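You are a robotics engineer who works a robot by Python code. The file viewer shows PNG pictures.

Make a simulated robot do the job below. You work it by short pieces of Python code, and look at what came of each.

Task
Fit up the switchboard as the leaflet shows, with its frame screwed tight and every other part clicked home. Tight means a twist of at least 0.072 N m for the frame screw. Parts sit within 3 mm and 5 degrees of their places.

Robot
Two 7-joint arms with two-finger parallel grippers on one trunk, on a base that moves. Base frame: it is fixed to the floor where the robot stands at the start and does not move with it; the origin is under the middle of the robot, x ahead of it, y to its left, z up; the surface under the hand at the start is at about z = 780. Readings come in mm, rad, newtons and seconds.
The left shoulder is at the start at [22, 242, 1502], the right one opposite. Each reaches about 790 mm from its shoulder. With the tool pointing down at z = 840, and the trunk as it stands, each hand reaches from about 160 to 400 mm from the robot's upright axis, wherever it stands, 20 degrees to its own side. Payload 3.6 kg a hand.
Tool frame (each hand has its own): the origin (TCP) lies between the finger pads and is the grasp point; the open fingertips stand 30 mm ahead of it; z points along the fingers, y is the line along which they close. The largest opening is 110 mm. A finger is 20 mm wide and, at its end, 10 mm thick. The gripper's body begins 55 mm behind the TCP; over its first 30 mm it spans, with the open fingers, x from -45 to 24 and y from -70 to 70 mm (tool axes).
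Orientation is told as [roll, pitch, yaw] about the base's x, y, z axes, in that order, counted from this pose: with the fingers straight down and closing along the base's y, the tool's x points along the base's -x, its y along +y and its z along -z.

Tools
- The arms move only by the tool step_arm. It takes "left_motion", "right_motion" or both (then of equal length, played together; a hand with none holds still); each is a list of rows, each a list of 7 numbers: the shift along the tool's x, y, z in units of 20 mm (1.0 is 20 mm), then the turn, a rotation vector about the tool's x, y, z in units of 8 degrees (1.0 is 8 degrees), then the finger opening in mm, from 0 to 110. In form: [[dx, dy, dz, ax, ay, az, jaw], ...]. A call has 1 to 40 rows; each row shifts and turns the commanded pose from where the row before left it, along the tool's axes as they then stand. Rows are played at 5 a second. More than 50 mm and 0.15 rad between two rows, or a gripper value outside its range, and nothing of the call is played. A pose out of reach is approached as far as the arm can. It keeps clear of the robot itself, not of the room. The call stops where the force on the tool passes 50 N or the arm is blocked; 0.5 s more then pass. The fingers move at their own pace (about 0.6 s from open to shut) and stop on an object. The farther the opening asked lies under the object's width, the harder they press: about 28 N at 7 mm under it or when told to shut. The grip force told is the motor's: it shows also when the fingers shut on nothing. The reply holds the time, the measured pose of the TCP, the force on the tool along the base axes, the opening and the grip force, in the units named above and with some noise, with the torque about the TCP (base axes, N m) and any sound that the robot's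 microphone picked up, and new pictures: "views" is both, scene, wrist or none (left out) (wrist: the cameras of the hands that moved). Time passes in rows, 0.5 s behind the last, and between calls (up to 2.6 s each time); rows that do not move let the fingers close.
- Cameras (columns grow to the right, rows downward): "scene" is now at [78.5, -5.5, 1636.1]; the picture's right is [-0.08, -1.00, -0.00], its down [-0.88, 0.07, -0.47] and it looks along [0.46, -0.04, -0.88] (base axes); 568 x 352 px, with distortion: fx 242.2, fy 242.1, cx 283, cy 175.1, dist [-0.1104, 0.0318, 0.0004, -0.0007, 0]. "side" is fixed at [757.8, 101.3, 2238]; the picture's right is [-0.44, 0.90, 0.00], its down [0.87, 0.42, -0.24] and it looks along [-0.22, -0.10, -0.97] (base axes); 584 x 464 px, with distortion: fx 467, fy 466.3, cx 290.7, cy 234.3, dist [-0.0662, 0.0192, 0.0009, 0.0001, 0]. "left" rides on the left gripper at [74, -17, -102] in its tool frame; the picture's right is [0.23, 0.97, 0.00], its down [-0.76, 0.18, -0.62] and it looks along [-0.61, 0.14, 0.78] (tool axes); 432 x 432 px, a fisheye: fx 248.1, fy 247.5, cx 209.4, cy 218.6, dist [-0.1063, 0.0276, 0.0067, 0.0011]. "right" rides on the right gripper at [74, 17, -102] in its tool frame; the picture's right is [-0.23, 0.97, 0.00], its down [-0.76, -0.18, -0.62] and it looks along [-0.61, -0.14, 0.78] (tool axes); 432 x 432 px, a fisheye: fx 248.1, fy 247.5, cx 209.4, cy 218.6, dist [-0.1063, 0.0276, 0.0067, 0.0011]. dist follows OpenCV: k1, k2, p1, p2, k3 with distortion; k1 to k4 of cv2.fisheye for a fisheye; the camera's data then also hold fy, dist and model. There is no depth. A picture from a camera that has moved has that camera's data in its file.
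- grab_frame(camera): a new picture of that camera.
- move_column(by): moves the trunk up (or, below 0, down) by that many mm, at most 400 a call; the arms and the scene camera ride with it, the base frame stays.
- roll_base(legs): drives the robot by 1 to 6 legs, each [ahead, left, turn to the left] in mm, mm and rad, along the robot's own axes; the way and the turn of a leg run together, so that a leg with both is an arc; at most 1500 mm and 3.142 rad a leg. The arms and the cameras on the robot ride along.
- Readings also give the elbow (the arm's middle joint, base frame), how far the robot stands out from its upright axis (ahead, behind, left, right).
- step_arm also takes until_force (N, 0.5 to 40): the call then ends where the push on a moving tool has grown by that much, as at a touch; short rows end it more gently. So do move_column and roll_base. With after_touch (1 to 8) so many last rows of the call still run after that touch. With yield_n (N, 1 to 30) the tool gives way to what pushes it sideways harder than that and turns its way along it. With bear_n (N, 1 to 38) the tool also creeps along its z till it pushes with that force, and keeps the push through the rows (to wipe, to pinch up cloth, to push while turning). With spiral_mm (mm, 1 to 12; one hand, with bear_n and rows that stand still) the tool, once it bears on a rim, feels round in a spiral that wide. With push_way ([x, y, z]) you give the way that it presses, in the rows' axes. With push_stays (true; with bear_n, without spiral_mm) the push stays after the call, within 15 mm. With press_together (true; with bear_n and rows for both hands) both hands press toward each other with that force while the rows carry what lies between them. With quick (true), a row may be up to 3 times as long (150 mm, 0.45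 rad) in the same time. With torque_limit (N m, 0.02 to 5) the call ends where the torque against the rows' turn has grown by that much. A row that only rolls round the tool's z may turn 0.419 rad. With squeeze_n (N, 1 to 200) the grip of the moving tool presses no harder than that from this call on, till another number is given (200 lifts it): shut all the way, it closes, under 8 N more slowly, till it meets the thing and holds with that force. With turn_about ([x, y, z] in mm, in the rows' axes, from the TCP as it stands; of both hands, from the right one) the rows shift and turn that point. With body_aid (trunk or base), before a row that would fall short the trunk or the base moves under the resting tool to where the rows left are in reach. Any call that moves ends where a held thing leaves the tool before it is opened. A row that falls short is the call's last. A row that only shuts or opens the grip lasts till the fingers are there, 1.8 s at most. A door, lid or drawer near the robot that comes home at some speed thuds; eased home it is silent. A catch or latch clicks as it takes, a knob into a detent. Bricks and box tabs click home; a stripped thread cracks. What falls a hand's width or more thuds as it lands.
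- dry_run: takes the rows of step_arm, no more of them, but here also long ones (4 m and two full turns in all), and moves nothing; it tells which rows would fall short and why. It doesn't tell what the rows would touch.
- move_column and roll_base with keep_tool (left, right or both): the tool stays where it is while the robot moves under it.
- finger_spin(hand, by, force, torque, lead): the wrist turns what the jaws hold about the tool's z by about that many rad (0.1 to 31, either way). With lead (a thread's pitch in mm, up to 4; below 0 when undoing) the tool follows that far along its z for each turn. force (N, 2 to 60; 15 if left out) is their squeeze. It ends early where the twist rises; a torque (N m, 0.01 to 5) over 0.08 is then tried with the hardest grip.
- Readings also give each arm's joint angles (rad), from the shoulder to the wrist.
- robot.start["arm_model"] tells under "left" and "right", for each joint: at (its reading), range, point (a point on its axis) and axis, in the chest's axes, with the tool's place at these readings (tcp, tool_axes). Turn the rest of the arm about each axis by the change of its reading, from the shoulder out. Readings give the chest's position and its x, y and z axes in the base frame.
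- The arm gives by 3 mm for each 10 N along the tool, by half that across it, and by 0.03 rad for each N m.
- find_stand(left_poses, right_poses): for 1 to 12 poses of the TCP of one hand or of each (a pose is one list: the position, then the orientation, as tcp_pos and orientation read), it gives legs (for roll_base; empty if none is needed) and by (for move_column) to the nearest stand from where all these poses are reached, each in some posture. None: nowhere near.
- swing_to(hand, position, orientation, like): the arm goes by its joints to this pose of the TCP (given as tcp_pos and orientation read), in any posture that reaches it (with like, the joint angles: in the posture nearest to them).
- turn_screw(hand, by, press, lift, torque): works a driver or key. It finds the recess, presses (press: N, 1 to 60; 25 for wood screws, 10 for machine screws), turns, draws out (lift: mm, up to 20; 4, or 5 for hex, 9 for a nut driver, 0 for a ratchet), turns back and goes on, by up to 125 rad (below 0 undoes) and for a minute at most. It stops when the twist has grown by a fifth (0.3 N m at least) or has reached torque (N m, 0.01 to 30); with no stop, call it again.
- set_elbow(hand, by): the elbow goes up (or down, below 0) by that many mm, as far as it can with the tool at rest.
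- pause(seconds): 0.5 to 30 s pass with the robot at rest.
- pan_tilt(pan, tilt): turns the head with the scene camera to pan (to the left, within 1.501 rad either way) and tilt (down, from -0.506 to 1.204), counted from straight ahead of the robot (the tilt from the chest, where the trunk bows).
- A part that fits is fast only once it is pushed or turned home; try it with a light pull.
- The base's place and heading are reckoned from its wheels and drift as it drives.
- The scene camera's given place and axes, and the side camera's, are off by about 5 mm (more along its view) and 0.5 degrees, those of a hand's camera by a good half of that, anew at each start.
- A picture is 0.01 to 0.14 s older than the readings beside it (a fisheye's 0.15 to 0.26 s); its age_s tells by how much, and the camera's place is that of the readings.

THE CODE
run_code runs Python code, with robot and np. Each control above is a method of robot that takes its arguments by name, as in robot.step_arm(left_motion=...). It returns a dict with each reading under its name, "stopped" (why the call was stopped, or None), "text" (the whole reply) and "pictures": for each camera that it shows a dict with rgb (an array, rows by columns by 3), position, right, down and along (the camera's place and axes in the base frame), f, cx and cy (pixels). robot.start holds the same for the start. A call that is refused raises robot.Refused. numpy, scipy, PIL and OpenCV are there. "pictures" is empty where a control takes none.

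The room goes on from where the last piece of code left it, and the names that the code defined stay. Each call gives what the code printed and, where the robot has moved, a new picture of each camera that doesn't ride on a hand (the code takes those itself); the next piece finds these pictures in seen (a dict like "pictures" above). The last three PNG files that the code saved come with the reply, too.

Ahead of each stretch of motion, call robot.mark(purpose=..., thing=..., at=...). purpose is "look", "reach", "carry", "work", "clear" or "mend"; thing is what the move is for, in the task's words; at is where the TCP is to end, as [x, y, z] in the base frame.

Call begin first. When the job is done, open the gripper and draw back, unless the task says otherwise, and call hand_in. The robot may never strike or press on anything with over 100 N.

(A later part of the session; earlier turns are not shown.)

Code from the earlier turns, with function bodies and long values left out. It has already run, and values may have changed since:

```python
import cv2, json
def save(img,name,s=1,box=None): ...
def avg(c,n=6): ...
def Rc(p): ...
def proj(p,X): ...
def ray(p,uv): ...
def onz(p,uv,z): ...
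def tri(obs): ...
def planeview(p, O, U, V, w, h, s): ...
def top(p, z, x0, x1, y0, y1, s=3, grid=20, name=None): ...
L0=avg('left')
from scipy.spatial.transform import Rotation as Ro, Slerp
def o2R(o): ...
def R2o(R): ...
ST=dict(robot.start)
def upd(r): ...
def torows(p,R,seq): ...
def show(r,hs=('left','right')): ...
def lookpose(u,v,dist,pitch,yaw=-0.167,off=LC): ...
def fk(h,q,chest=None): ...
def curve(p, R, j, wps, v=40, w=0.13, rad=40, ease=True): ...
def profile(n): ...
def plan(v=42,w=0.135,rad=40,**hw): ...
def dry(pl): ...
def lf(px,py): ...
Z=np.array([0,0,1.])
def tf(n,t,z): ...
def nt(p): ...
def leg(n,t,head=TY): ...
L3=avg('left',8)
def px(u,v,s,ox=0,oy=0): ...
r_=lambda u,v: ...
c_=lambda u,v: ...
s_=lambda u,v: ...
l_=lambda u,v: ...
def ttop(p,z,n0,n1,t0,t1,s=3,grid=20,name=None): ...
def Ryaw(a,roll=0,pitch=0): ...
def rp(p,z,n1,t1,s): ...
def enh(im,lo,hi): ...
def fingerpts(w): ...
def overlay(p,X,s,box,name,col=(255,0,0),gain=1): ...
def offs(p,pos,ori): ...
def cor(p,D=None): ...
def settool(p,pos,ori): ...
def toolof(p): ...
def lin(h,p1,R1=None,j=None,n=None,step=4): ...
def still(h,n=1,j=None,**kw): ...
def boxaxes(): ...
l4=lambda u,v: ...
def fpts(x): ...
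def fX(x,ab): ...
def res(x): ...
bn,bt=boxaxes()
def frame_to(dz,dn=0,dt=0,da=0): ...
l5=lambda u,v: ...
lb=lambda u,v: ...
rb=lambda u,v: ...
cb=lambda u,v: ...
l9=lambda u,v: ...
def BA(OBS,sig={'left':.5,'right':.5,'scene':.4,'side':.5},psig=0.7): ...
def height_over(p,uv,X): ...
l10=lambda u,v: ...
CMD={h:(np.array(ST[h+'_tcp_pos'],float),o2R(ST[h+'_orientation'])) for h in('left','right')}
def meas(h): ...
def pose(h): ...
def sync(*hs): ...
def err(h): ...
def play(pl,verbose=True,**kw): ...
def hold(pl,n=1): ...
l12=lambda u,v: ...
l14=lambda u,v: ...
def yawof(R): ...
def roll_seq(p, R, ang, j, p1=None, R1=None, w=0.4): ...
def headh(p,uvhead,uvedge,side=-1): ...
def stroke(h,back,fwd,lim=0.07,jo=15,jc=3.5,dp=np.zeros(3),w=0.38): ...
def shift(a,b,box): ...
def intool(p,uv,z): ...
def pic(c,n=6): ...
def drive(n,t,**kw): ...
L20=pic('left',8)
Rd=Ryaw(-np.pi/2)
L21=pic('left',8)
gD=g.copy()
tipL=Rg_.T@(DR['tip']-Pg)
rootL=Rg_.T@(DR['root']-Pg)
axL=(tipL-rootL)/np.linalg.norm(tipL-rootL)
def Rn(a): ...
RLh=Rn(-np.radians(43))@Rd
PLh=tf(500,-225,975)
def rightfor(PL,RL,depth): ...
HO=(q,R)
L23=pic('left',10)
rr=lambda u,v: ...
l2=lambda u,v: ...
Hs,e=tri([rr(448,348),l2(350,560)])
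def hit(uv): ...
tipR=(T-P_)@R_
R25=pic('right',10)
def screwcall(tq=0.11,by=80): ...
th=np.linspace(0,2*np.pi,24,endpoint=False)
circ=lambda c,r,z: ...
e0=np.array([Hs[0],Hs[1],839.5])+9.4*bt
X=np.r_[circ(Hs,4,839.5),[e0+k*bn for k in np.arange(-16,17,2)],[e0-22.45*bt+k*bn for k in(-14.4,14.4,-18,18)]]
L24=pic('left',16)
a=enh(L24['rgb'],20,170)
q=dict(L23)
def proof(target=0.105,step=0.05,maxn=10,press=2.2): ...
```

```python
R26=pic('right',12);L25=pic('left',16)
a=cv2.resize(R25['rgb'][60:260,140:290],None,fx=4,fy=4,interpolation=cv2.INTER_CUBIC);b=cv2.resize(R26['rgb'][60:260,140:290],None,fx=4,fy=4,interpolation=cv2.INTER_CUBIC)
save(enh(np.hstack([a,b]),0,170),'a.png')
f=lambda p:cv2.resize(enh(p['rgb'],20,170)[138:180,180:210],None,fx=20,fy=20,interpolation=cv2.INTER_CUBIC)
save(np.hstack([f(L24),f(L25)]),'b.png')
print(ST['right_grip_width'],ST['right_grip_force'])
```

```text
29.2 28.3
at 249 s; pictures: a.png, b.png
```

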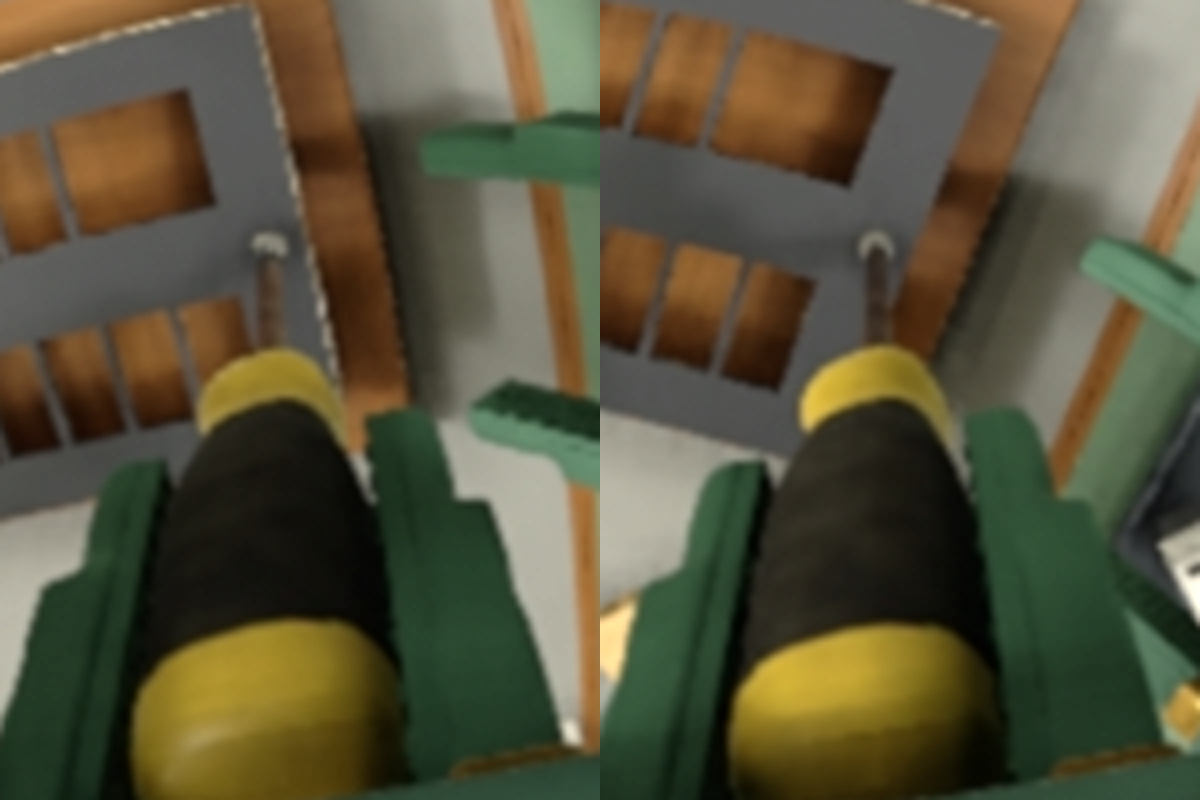

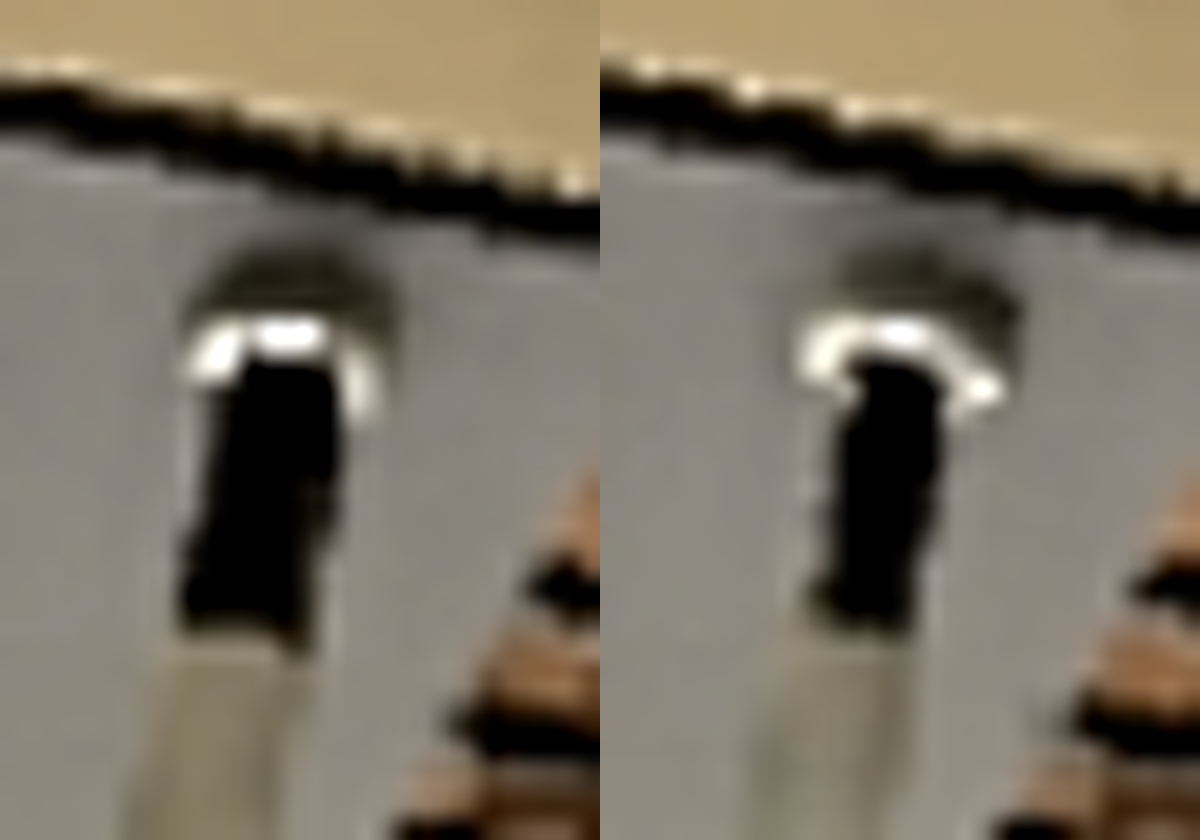

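```python
def twist(step,n,**kw):
    p,R=pose('right');sq=[];a=np.array([tipR[0],tipR[1],0])
    for k in range(n):
        R2_=R@Ro.from_rotvec([0,0,step]).as_matrix();p=p+R@a-R2_@a;R=R2_;sq.append((p,R,0))
    y0=ST['right_orientation'][2]
    r=play({'right':sq},verbose=False,**kw);show(r,['right']);print('   turned',round(y0-ST['right_orientation'][2],3));return r
r=upd(robot.pause(seconds=1.5));show(r,['right'])
r=twist(-0.02,1)
r=twist(0.03,6,torque_limit=0.10)
```

```text
t 250.1 stopped: None
  right [402.7, -302.4, 1006.9] [-0.003, 0.0, 0.385] F [-1.1, -0.3, 6.4] T [-0.13, 0.13, 0.1] w 29.2 g 28.2
t 250.4 stopped: None
  right [403.2, -301.5, 1006.9] [-0.007, 0.005, 0.396] F [-0.2, -0.6, 6.3] T [-0.12, 0.11, 0.02] w 29.2 g 27.8
  | right joints allow a turn about the tool's z of: [2.094, -5.236]
   turned -0.011
t 251.4 stopped: stopped in row 3 (right hand): the torque grew by the amount asked; the commanded pose is now the measured one
  right [403.2, -302.0, 1006.8] [-0.01, 0.007, 0.362] F [0.1, 0.6, -1.5] T [0.0, 0.05, -0.04] w 29.2 g 27.5
  | right joints allow a turn about the tool's z of: [2.094, -5.236] | stopped in row 3 (right hand): the torque grew by the amount asked; the commanded pose is now the measured one
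   turned 0.034
at 251 s; pictures: scene, side
```

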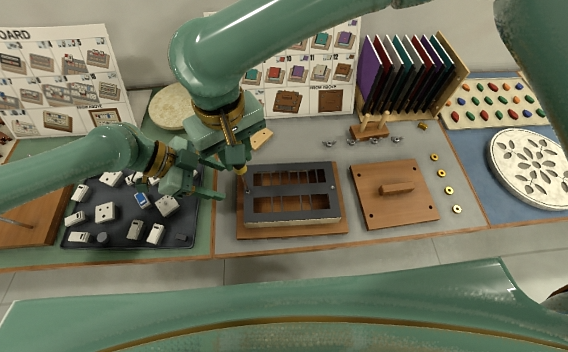

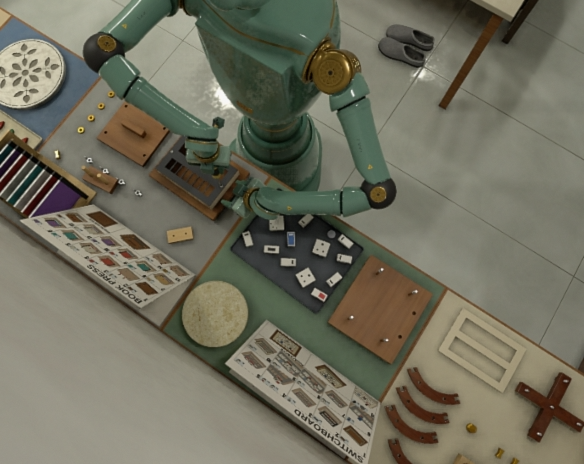

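```python
p,R=pose('right');T0=p+R@tipR;print('tip now',nt(T0))
R27=pic('right',8)
Rq=Ryaw(0.4);Tt_=tf(438.9,-248.0,0)-201.3*bt;Tt_[2]=851.5
q=Tt_-Rq@tipR
robot.mark(purpose='reach',thing='frame screw',at=(q-Z*9).tolist())
pl=hold(plan(v=30,rad=12,right=[(p+Z*26,R,0),(q+Z*16,Rq,0),(q,Rq,0)]),2);print(dry(pl))
r=play(pl);print(nt(Tt_))
R28=pic('right',12);L26=pic('left',12)
P_,R_=CMD['right'];q_=dict(R28['raw']);settool(q_,P_,R2o(R_));q_=cor(q_)
overlay(q_,np.array([P_+R_@tipR,Tt_-Z*6.5]),10,(165,85,255,175),'a.png',gain=1.5);overlay(L26,np.array([P_+R_@tipR,Tt_-Z*6.5]),20,(160,180,205,230),'b.png',gain=1.0)
overlay(R27,np.array([T0]),10,(165,85,255,175),'c.png',gain=1.5)
```

```text
tip now [ 441.18 -248.32  842.89]
every row is in reach
t 254.2 stopped: None
  right [369.6, -502.0, 1015.1] [0.001, -0.005, 0.261] F [-0.2, -0.3, -0.7] T [0.01, 0.0, -0.01] w 29.2 g 27.4
  | right joints allow a turn about the tool's z of: [1.745, -5.236]
    right ntz [ 434.7  -446.82 1015.1 ] err [-0.61  0.16 -0.35] [ 2.86 -4.22 -2.  ] F [-0.16 -0.32 -0.7 ]
[ 435.82 -449.28  851.5 ]
at 254 s; pictures: scene, side, a.png, b.png, c.png
```

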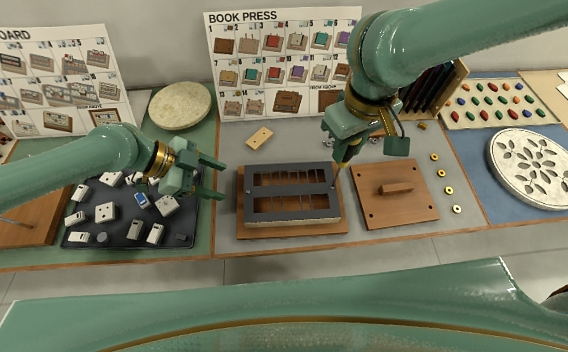

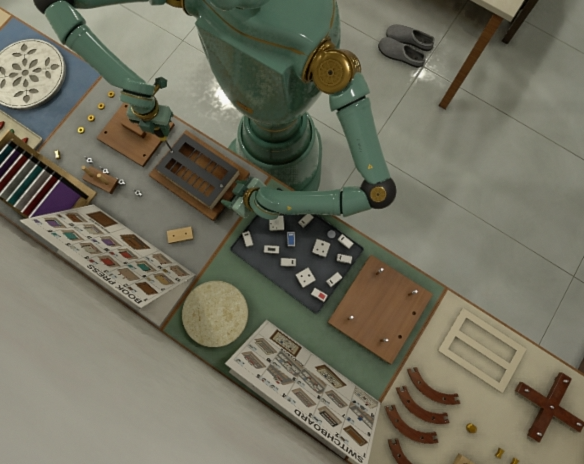

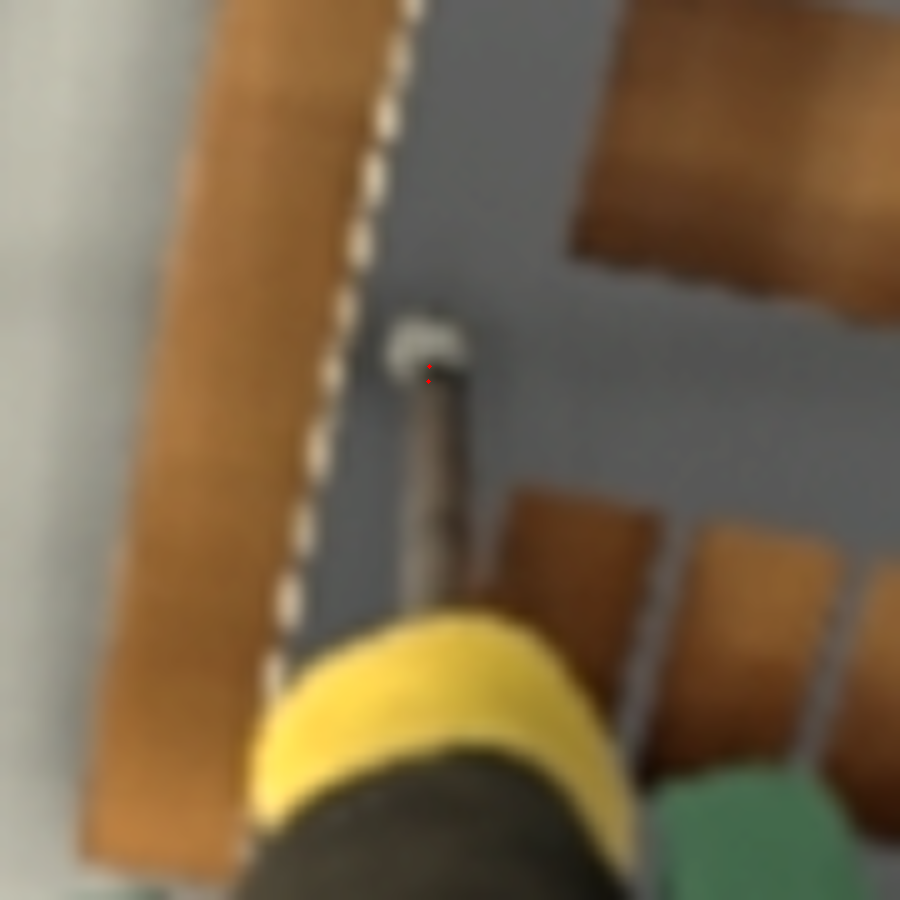

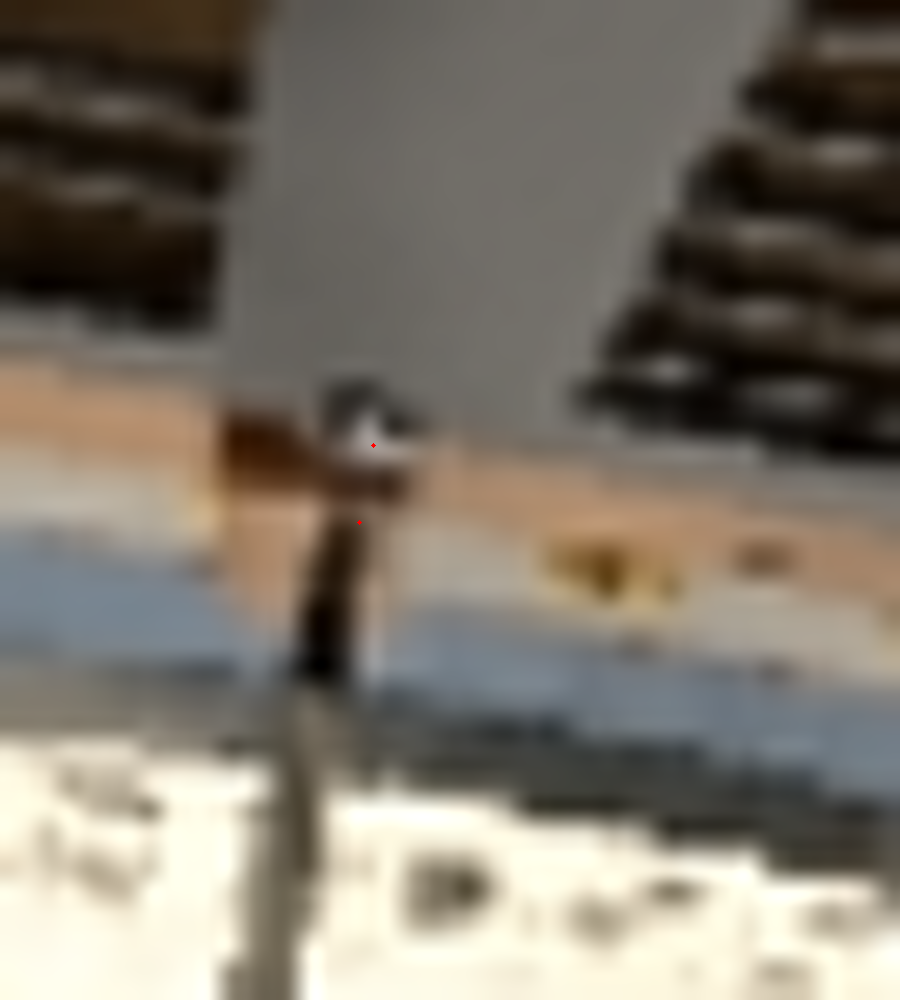

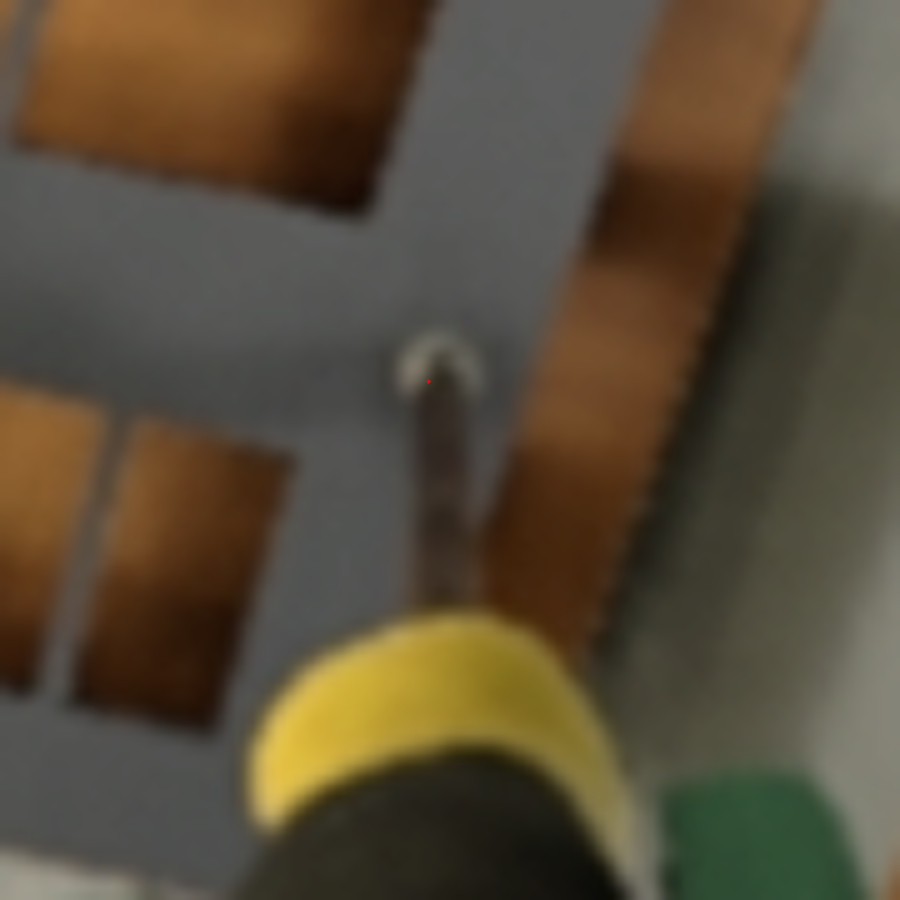

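```python
tipR=np.array([1.3,-1.1,164.]);p,R=pose('right')
r=play({'right':[(p+R@[0,-1.3,2],R,0)]},verbose=False)
robot.mark(purpose='work',thing='frame screw',at=(p-Z*9).tolist())
r=screwcall(0.12)
R29=pic('right',12);L27=pic('left',12)
overlay(R29,np.array([pose('right')[0]+pose('right')[1]@tipR]),10,(165,85,255,175),'a.png',gain=1.5);save(L27['rgb'],'b.png',20,(160,180,205,230))
```

```text
t 281.8 stopped: the twist has grown
  right [368.2, -503.3, 1006.6] [-0.004, -0.006, 2.215] F [-0.6, 0.3, 0.4] T [-0.01, 0.04, -0.01] w 29.2 g 27.3
  | turned: 0.489 | stopped: the twist has grown
[1.794, 0.726, -1.836, 2.206, 2.019, -1.628, -0.387] [275.1, -773.9, 1257.9]
at 282 s; pictures: scene, side, a.png, b.png
```

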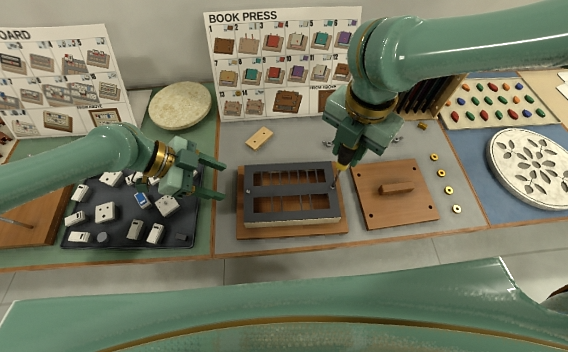

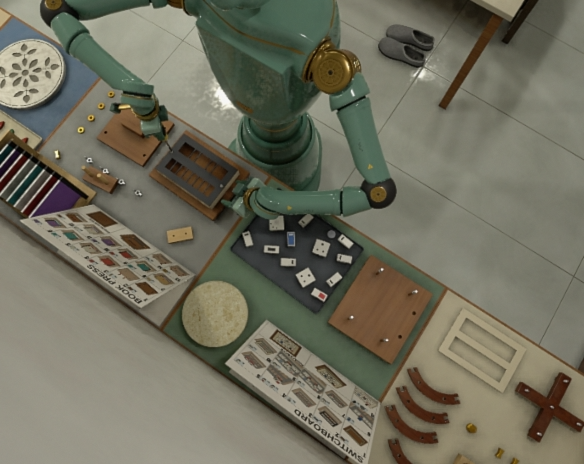

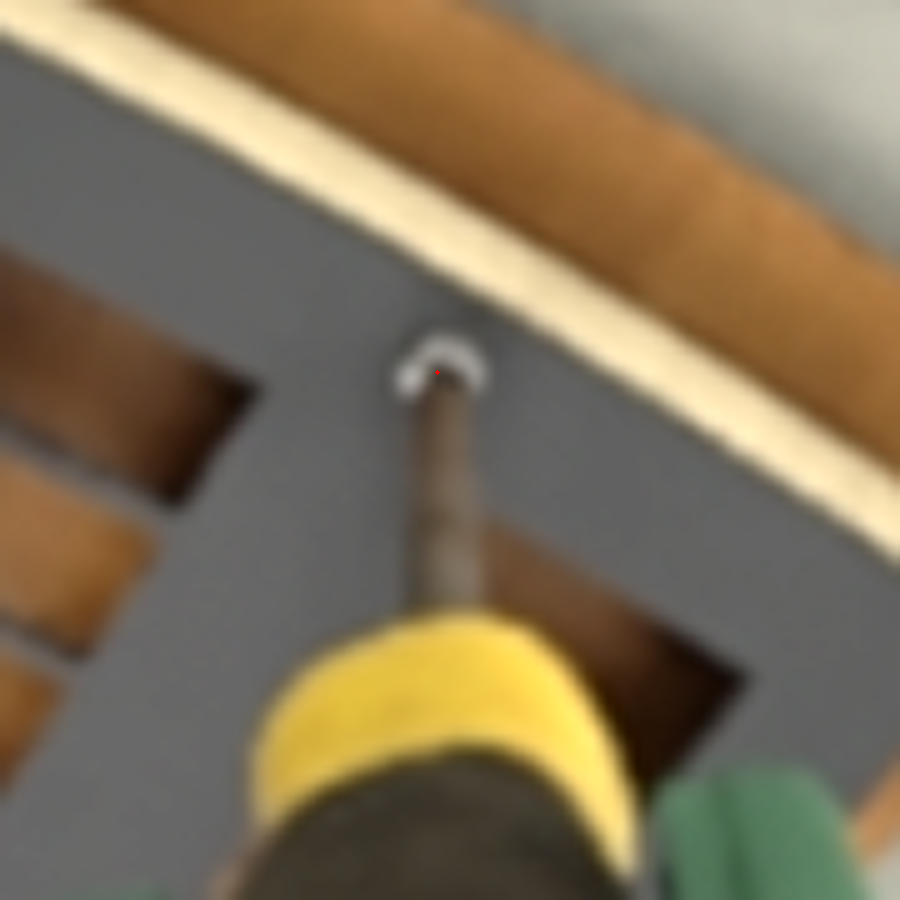

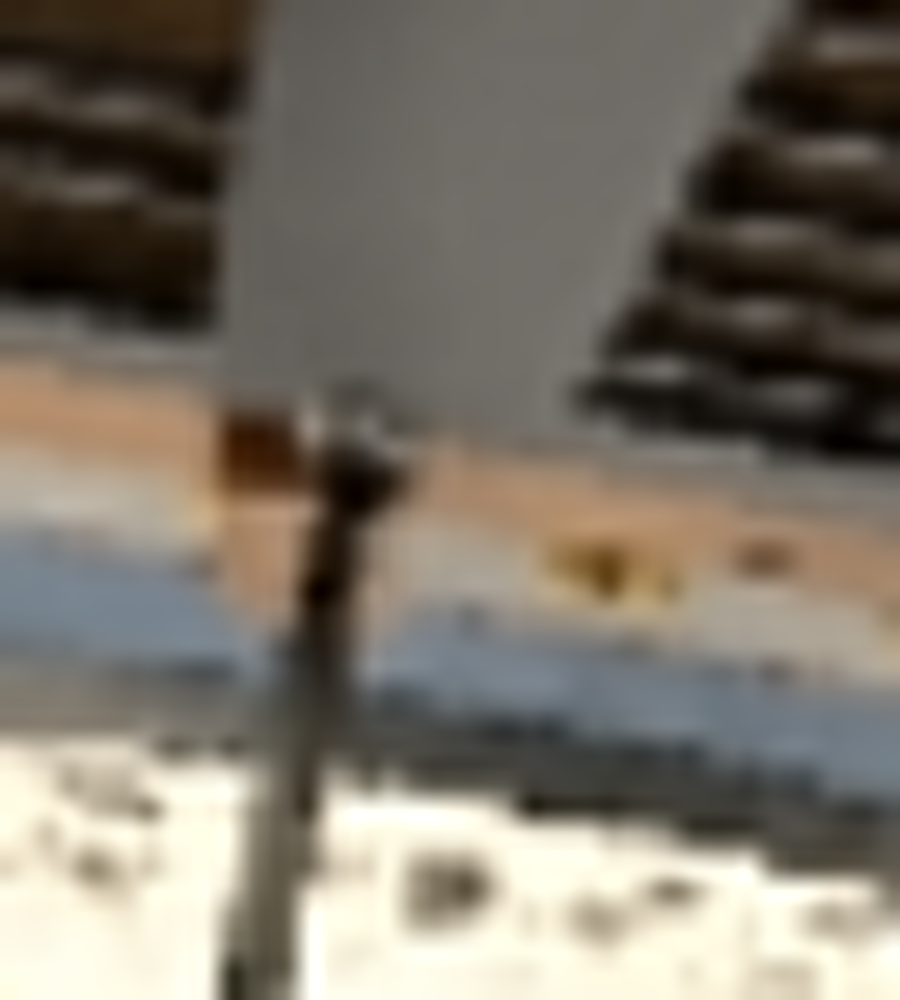

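```python
p,R=pose('right')
r=play({'right':[(p+R[:,2]*2.2,R,0)]})
r=twist(0.03,14,torque_limit=0.10)
```

```text
t 282.2 stopped: None
  right [368.2, -503.2, 1006.6] [-0.004, -0.006, 2.215] F [-0.4, -0.5, 6.8] T [-0.04, 0.12, 0.02] w 29.2 g 28.1
  | right joints allow a turn about the tool's z of: [3.665, -2.793]
    right ntz [ 433.47 -448.2  1006.6 ] err [-0.01  0.08  2.2 ] [0. 0. 0.] F [-0.33 -0.55  6.8 ]
t 283.2 stopped: stopped in row 3 (right hand): the torque grew by the amount asked; the commanded pose is now the measured one
  right [369.5, -504.1, 1007.8] [0.002, -0.006, 2.175] F [-0.3, 0.5, 1.7] T [-0.01, 0.04, 0.03] w 29.2 g 27.7
  | right joints allow a turn about the tool's z of: [3.665, -3.316] | stopped in row 3 (right hand): the torque grew by the amount asked; the commanded pose is now the measured one
   turned 0.04
at 283 s; pictures: scene, side
```

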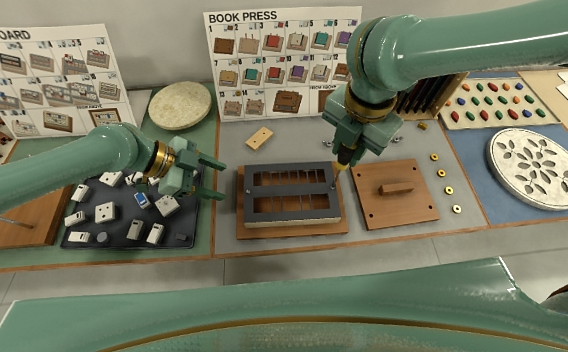

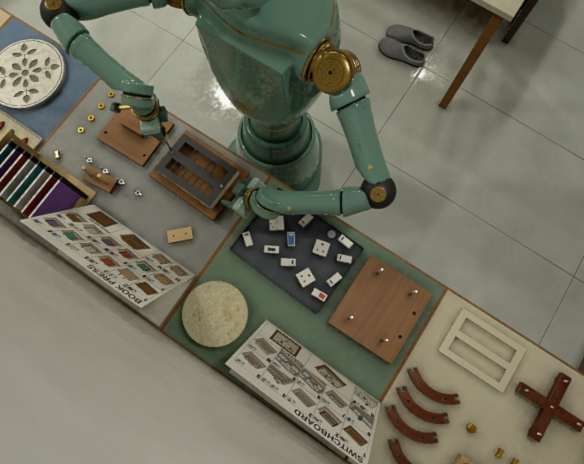

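```python
def merge(*pls):
    out={}
    for p in pls: out.update(p)
    n=max(len(v) for v in out.values())
    return {h:v+[v[-1]]*(n-len(v)) for h,v in out.items()}
p,R=pose('right')
robot.mark(purpose='carry',thing='screwdriver',at=HO[0].tolist())
plr=plan(v=30,w=0.14,rad=15,right=[(p+Z*28,R,0),(tf(470,-350,1035),Rn(0.3)@Ryaw(0.5),0),(HO[0],HO[1],0)])
pll=plan(v=30,rad=25,left=[(tf(480,-160,975),RLh,30),(PLh-RLh[:,2]*38,RLh,22)])
pl=hold(merge(plr,pll),1);print(len(pl['left']),len(pll['left']),dry(pl))
print(min(nt(b[0]+b[1]@tipR)[2] for b in pl['right'][3:]),[round(min(np.linalg.norm(np.cross(a[0]+a[1][:,2]*zz-b[0],b[1][:,2])) for zz in(30,0,-55))) for a,b in zip(pl['left'],pl['right'])])
```

```text
22 7 every row is in reach
871.9343010524565 [255, 255, 251, 243, 222, 203, 189, 180, 170, 161, 151, 141, 131, 121, 108, 92, 74, 58, 42, 33, 30, 30]
at 283 s; pictures: scene, side
```

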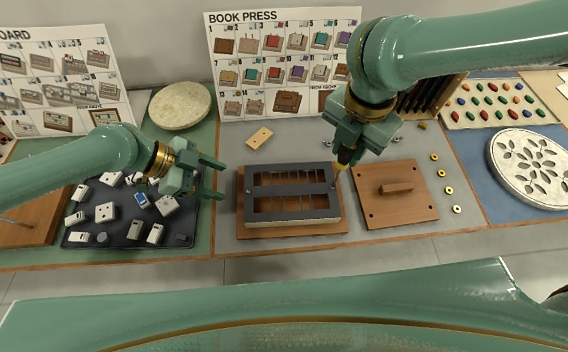

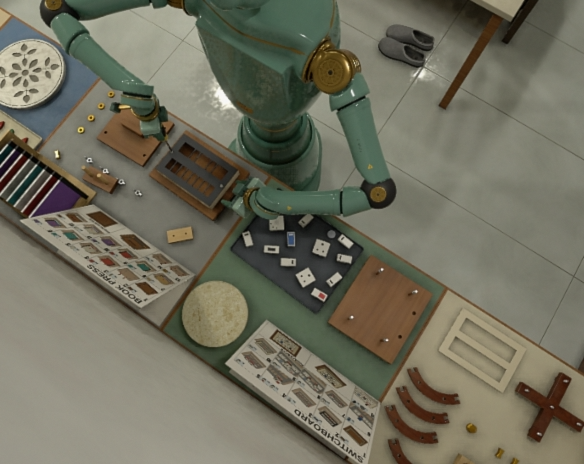

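```python
r=play(pl)
L28=pic('left',8);P_,R_=toolof(L28)
X=np.array([PLh+RLh@q for q in(rootL,tipL,(tipL+rootL)/2,[10,0,20],[-10,0,19])])
overlay(L28,X,4,(100,10,340,260),'a.png',gain=1.3)
```

```text
t 287.8 stopped: None
  right [455.7, -359.1, 1013.3] [0.781, -0.004, -0.135] F [0.1, 0.7, -1.3] T [-0.02, 0.0, -0.01] w 29.2 g 28.5
  left [467.1, -265.4, 1002.9] [-0.001, -0.75, -1.705] F [-0.8, 0.3, -0.9] T [-0.01, -0.02, 0.01] w 22.1 g 0.0
  | left joints allow a turn about the tool's z of: [2.793, -4.189] | right joints allow a turn about the tool's z of: [2.443, -4.538]
    right ntz [ 500.47 -293.5  1013.3 ] err [ 0.47  1.   -0.11] [-1.58 -4.    2.  ] F [ 0.    0.71 -1.3 ]
    left ntz [ 498.97 -199.12 1002.9 ] err [-1.03 -0.04  0.11] [0.49 0.73 2.11] F [-0.83  0.19 -0.9 ]
at 288 s; pictures: scene, side, a.png
```

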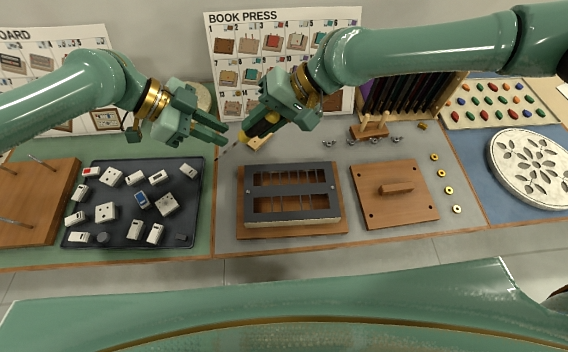

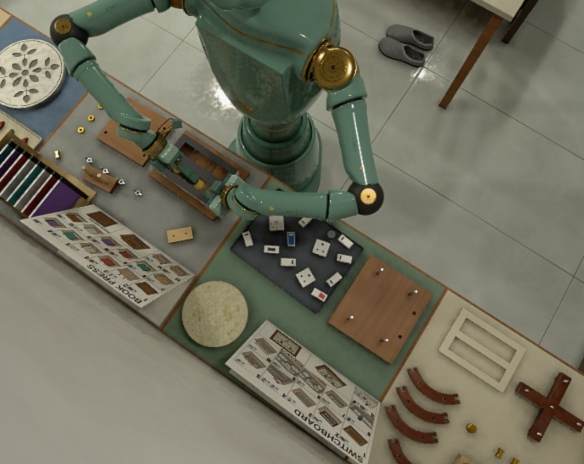

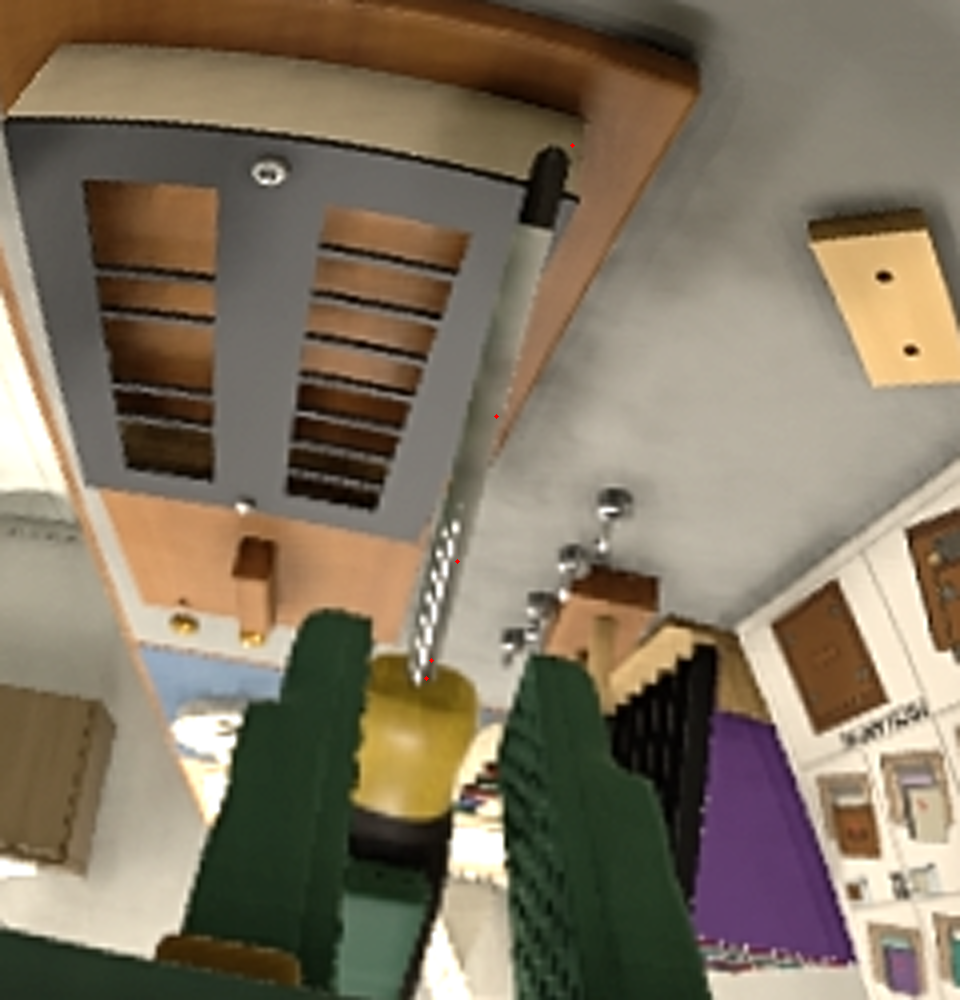

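```python
q=PLh+RLh@[0.5,-1.6,0]
pl=plan(v=16,left=[(q,RLh,20)]);pl['left']+=[(q,RLh,0)]*3
r=play(pl);assert 3.5<ST['left_grip_width']<7
p,R=pose('right')
r=play({'right':[(p,R,48),(p,R,48)]})
RRw=Rn(np.radians(43))@Ryaw(np.pi/2);PRw=tf(440,-565,915)
plr=plan(v=36,rad=30,right=[(p-R[:,2]*92,R,48),(tf(470,-490,1020),Rn(0.75)@Ryaw(0.8),60),(PRw,RRw,70)])
pll=plan(v=34,w=0.11,rad=35,left=[(q+RLh@axL*35,RLh,0),(tf(600,-40,925),Rn(-0.15)@Rd,0),(gD+tf(-3,0,50),Rd,0),(gD+Z*10,Rd,0)])
pll['left']=[(q,RLh,0)]*4+pll['left']
pl=merge(plr,pll);print(len(pl['left']),dry(pl))
print([round(nt(a[0]+a[1]@tipL)[2]) for a in pl['left']],[round(nt(a[0]+a[1]@tipL)[1]) for a in pl['left']])
```

```text
t 290.0 stopped: None
  left [463.7, -292.5, 973.5] [-0.009, -0.751, -1.695] F [3.3, -1.2, 0.7] T [0.02, 0.07, 0.19] w 4.9 g 28.3
  | left joints allow a turn about the tool's z of: [2.793, -4.189]
    left ntz [ 499.3  -226.43  973.5 ] err [ 0.9  -1.8  -1.16] [-0.55  6.58  6.66] F [ 3.43 -0.74  0.7 ]
t 290.8 stopped: None
  right [454.6, -359.7, 1013.3] [0.782, -0.005, -0.134] F [-0.3, 0.2, 0.0] T [0.02, 0.01, -0.01] w 47.9 g 0.0
  | right joints allow a turn about the tool's z of: [2.443, -4.538]
    right ntz [ 499.47 -294.24 1013.3 ] err [-0.53  0.25 -0.11] [-0.58 -5.    3.  ] F [-0.32  0.16  0.  ]
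17 every row is in reach
[897, 897, 897, 897, 890, 876, 873, 875, 878, 881, 884, 883, 871, 853, 829, 809, 800] [-175, -175, -175, -175, -168, -149, -116, -84, -51, -20, 11, 39, 62, 79, 90, 91, 91]
at 291 s; pictures: scene, side
```

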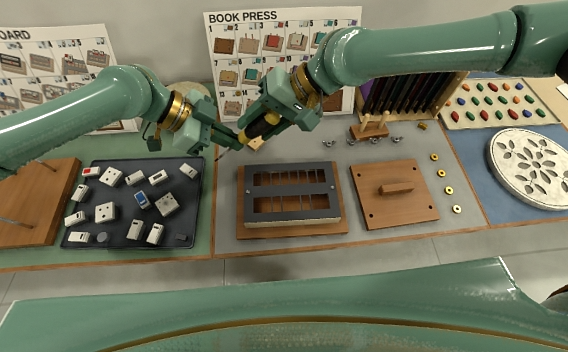

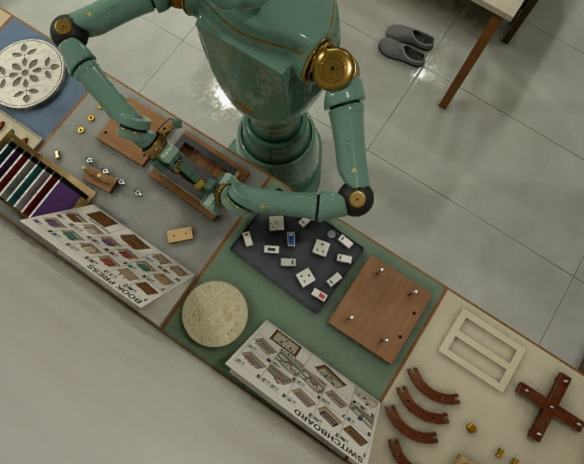

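```python
pll=plan(v=32,w=0.11,rad=35,left=[(tf(600,-40,925),Rn(-0.15)@Rd,0),(gD+tf(-3,0,50),Rd,0),(gD+Z*9,Rd,0)])
pll['left']=[(q,RLh,0)]*4+pll['left'];pl=merge(plr,pll)
robot.mark(purpose='carry',thing='screwdriver',at=gD.tolist())
r=play(pl)
r=play({'left':[(gD+Z*(9-2.5*k),Rd,0) for k in range(1,6)]},until_force=2)
```

```text
t 294.6 stopped: None
  right [358.9, -619.4, 912.9] [-0.005, -0.751, 1.435] F [-0.5, -0.2, 0.0] T [0.02, -0.02, 0.01] w 69.7 g 0.1
  left [632.2, -86.9, 821.7] [0.003, -0.004, -1.709] F [0.4, -0.5, 0.6] T [0.02, 0.0, 0.0] w 4.9 g 27.7
  | left joints allow a turn about the tool's z of: [2.269, -3.84] | right joints allow a turn about the tool's z of: [4.538, -1.92]
    right ntz [ 440.13 -564.58  912.9 ] err [ 0.13  0.42 -2.1 ] [ 0.51 -3.66 -2.21] F [-0.47 -0.27  0.  ]
    left ntz [638.14   0.25 821.7 ] err [-0.66 -1.25 -0.8 ] [-4.  -3.  -1.2] F [ 0.46 -0.44  0.6 ]
t 296.3 stopped: stopped in row 5 (left hand): the force on the tool changed by as much as was asked; the commanded pose now lies on the row's line, as far along as the tool got
  left [633.4, -84.8, 811.9] [0.003, -0.005, -1.708] F [-0.4, 0.7, -0.2] T [-0.02, -0.01, 0.03] w 4.9 g 27.7
  | left joints allow a turn about the tool's z of: [2.094, -3.84] | stopped in row 5 (left hand): the force on the tool changed by as much as was asked; the commanded pose now lies on the row's line, as far along as the tool got
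    left ntz [639.05   2.5  811.9 ] err [0. 0. 0.] [0. 0. 0.] F [-0.49  0.64 -0.2 ]
at 296 s; pictures: scene, side
```

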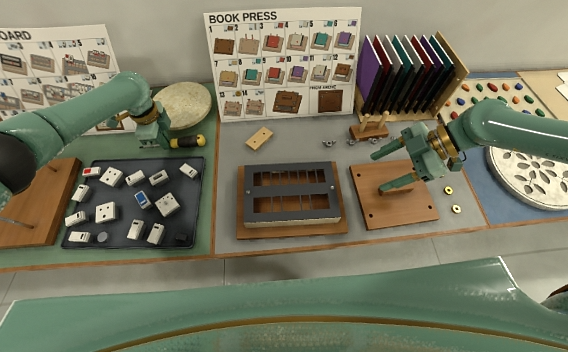

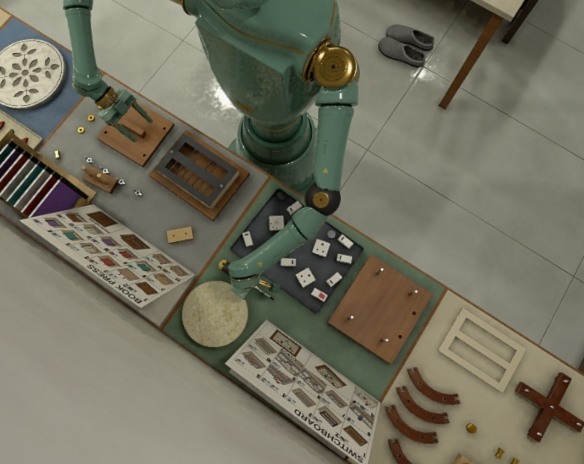

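```python
C11=pic('scene',10);S3=pic('side',10)
ttop(L20,812,330,610,-140,130,4,20,'a.png');ttop(C11,812,330,610,-140,230,3,20,'b.png');ttop(cor(L0),812,330,610,-140,230,3,20,'c.png');
```

```text
at 296 s; pictures: a.png, b.png, c.png
```

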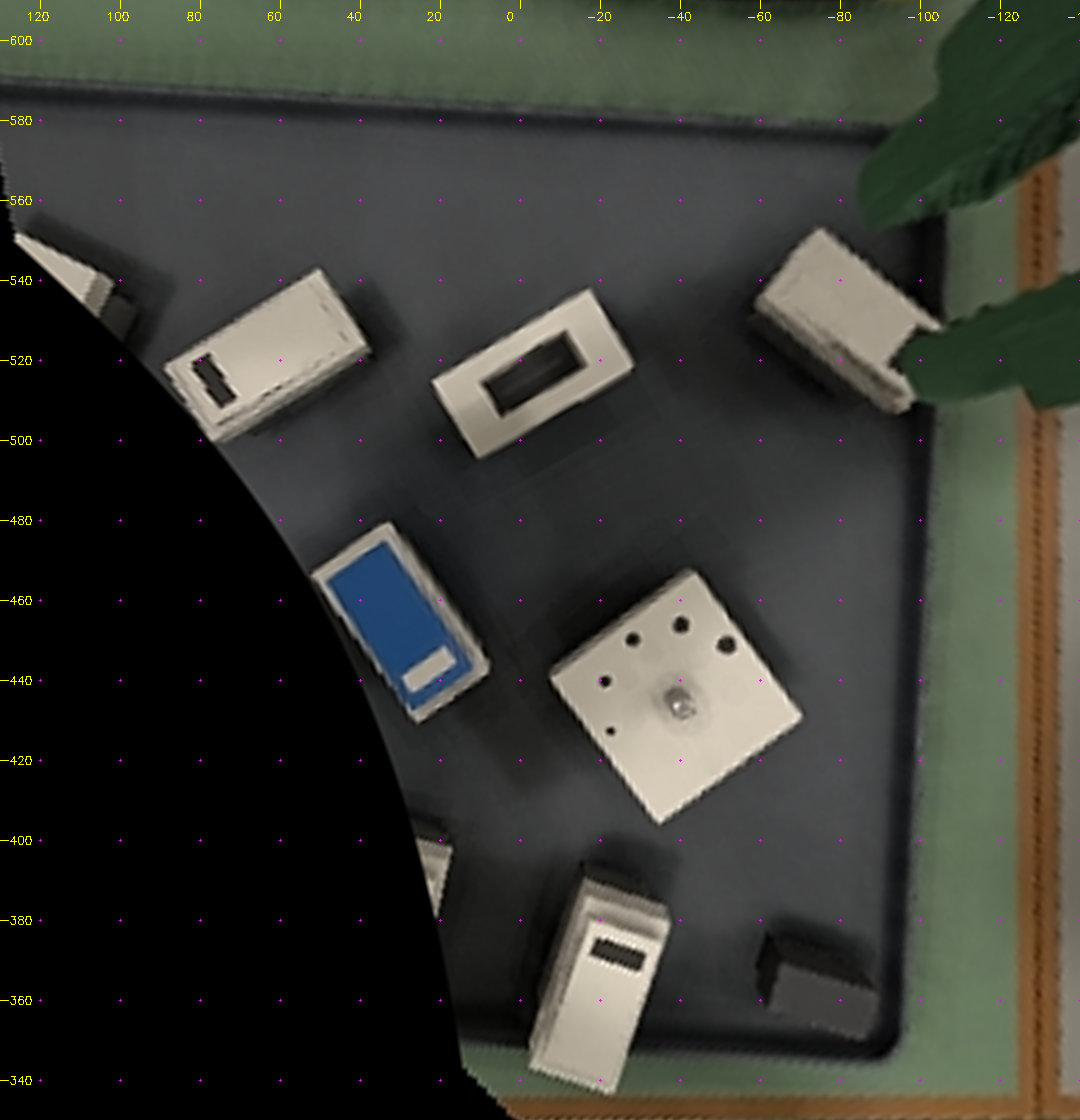

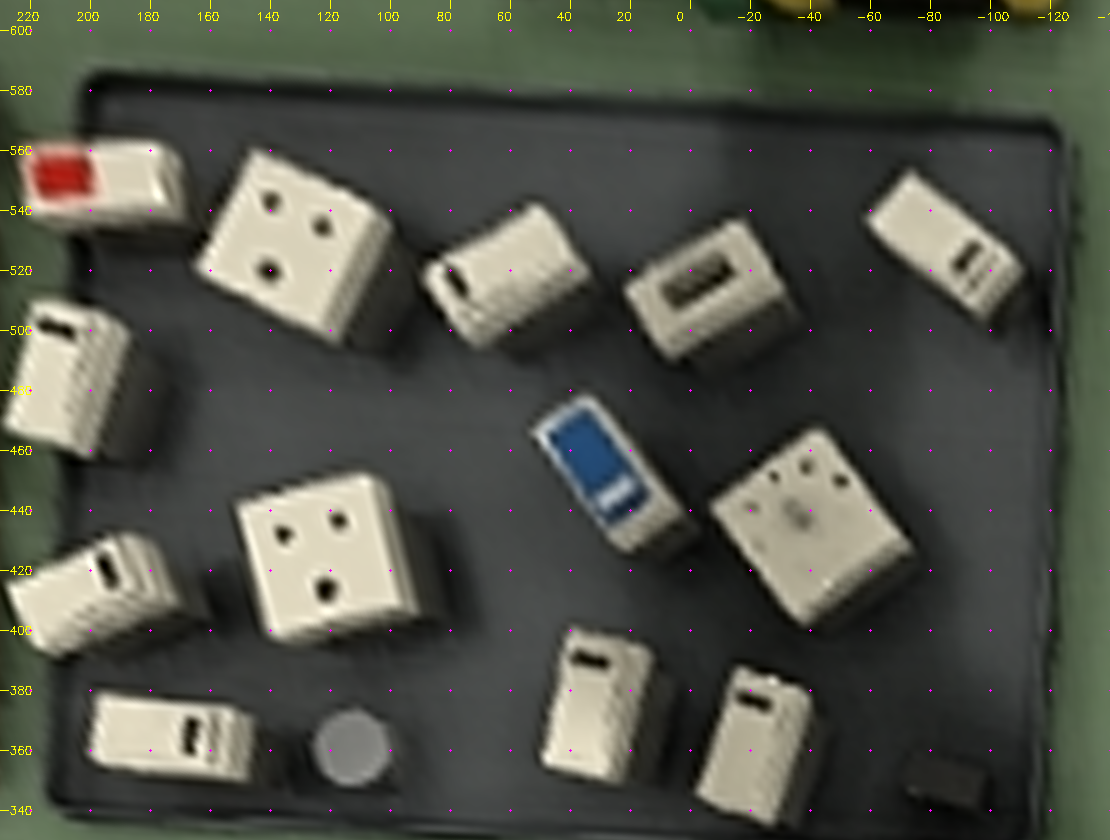

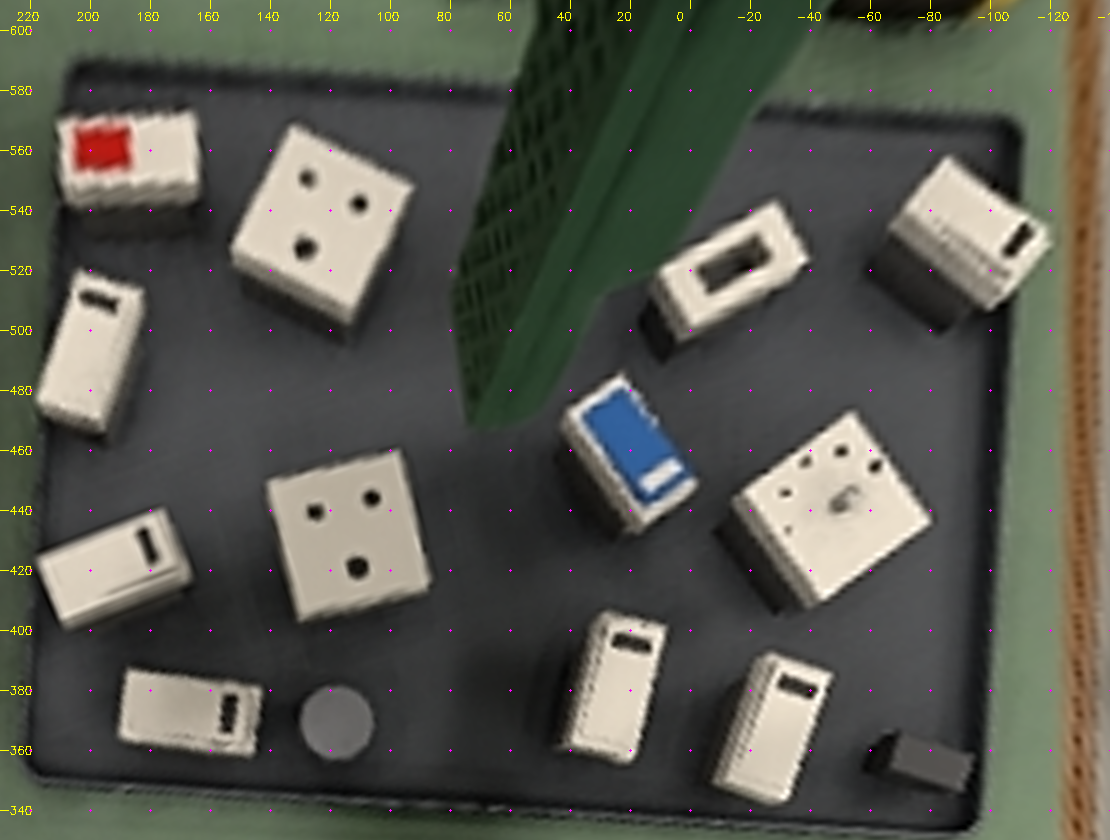

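```python
save(enh(L21['rgb'],0,200),'a.png',7,(0,20,110,200))
m20=rp(L20,812,610,130,4);m21=lambda u,v:(L21,px(u,v,7,0,20))
save(enh(cor(L3)['rgb'],0,200),'b.png',8,(300,50,432,200))
```

```text
at 296 s; pictures: a.png, b.png
```

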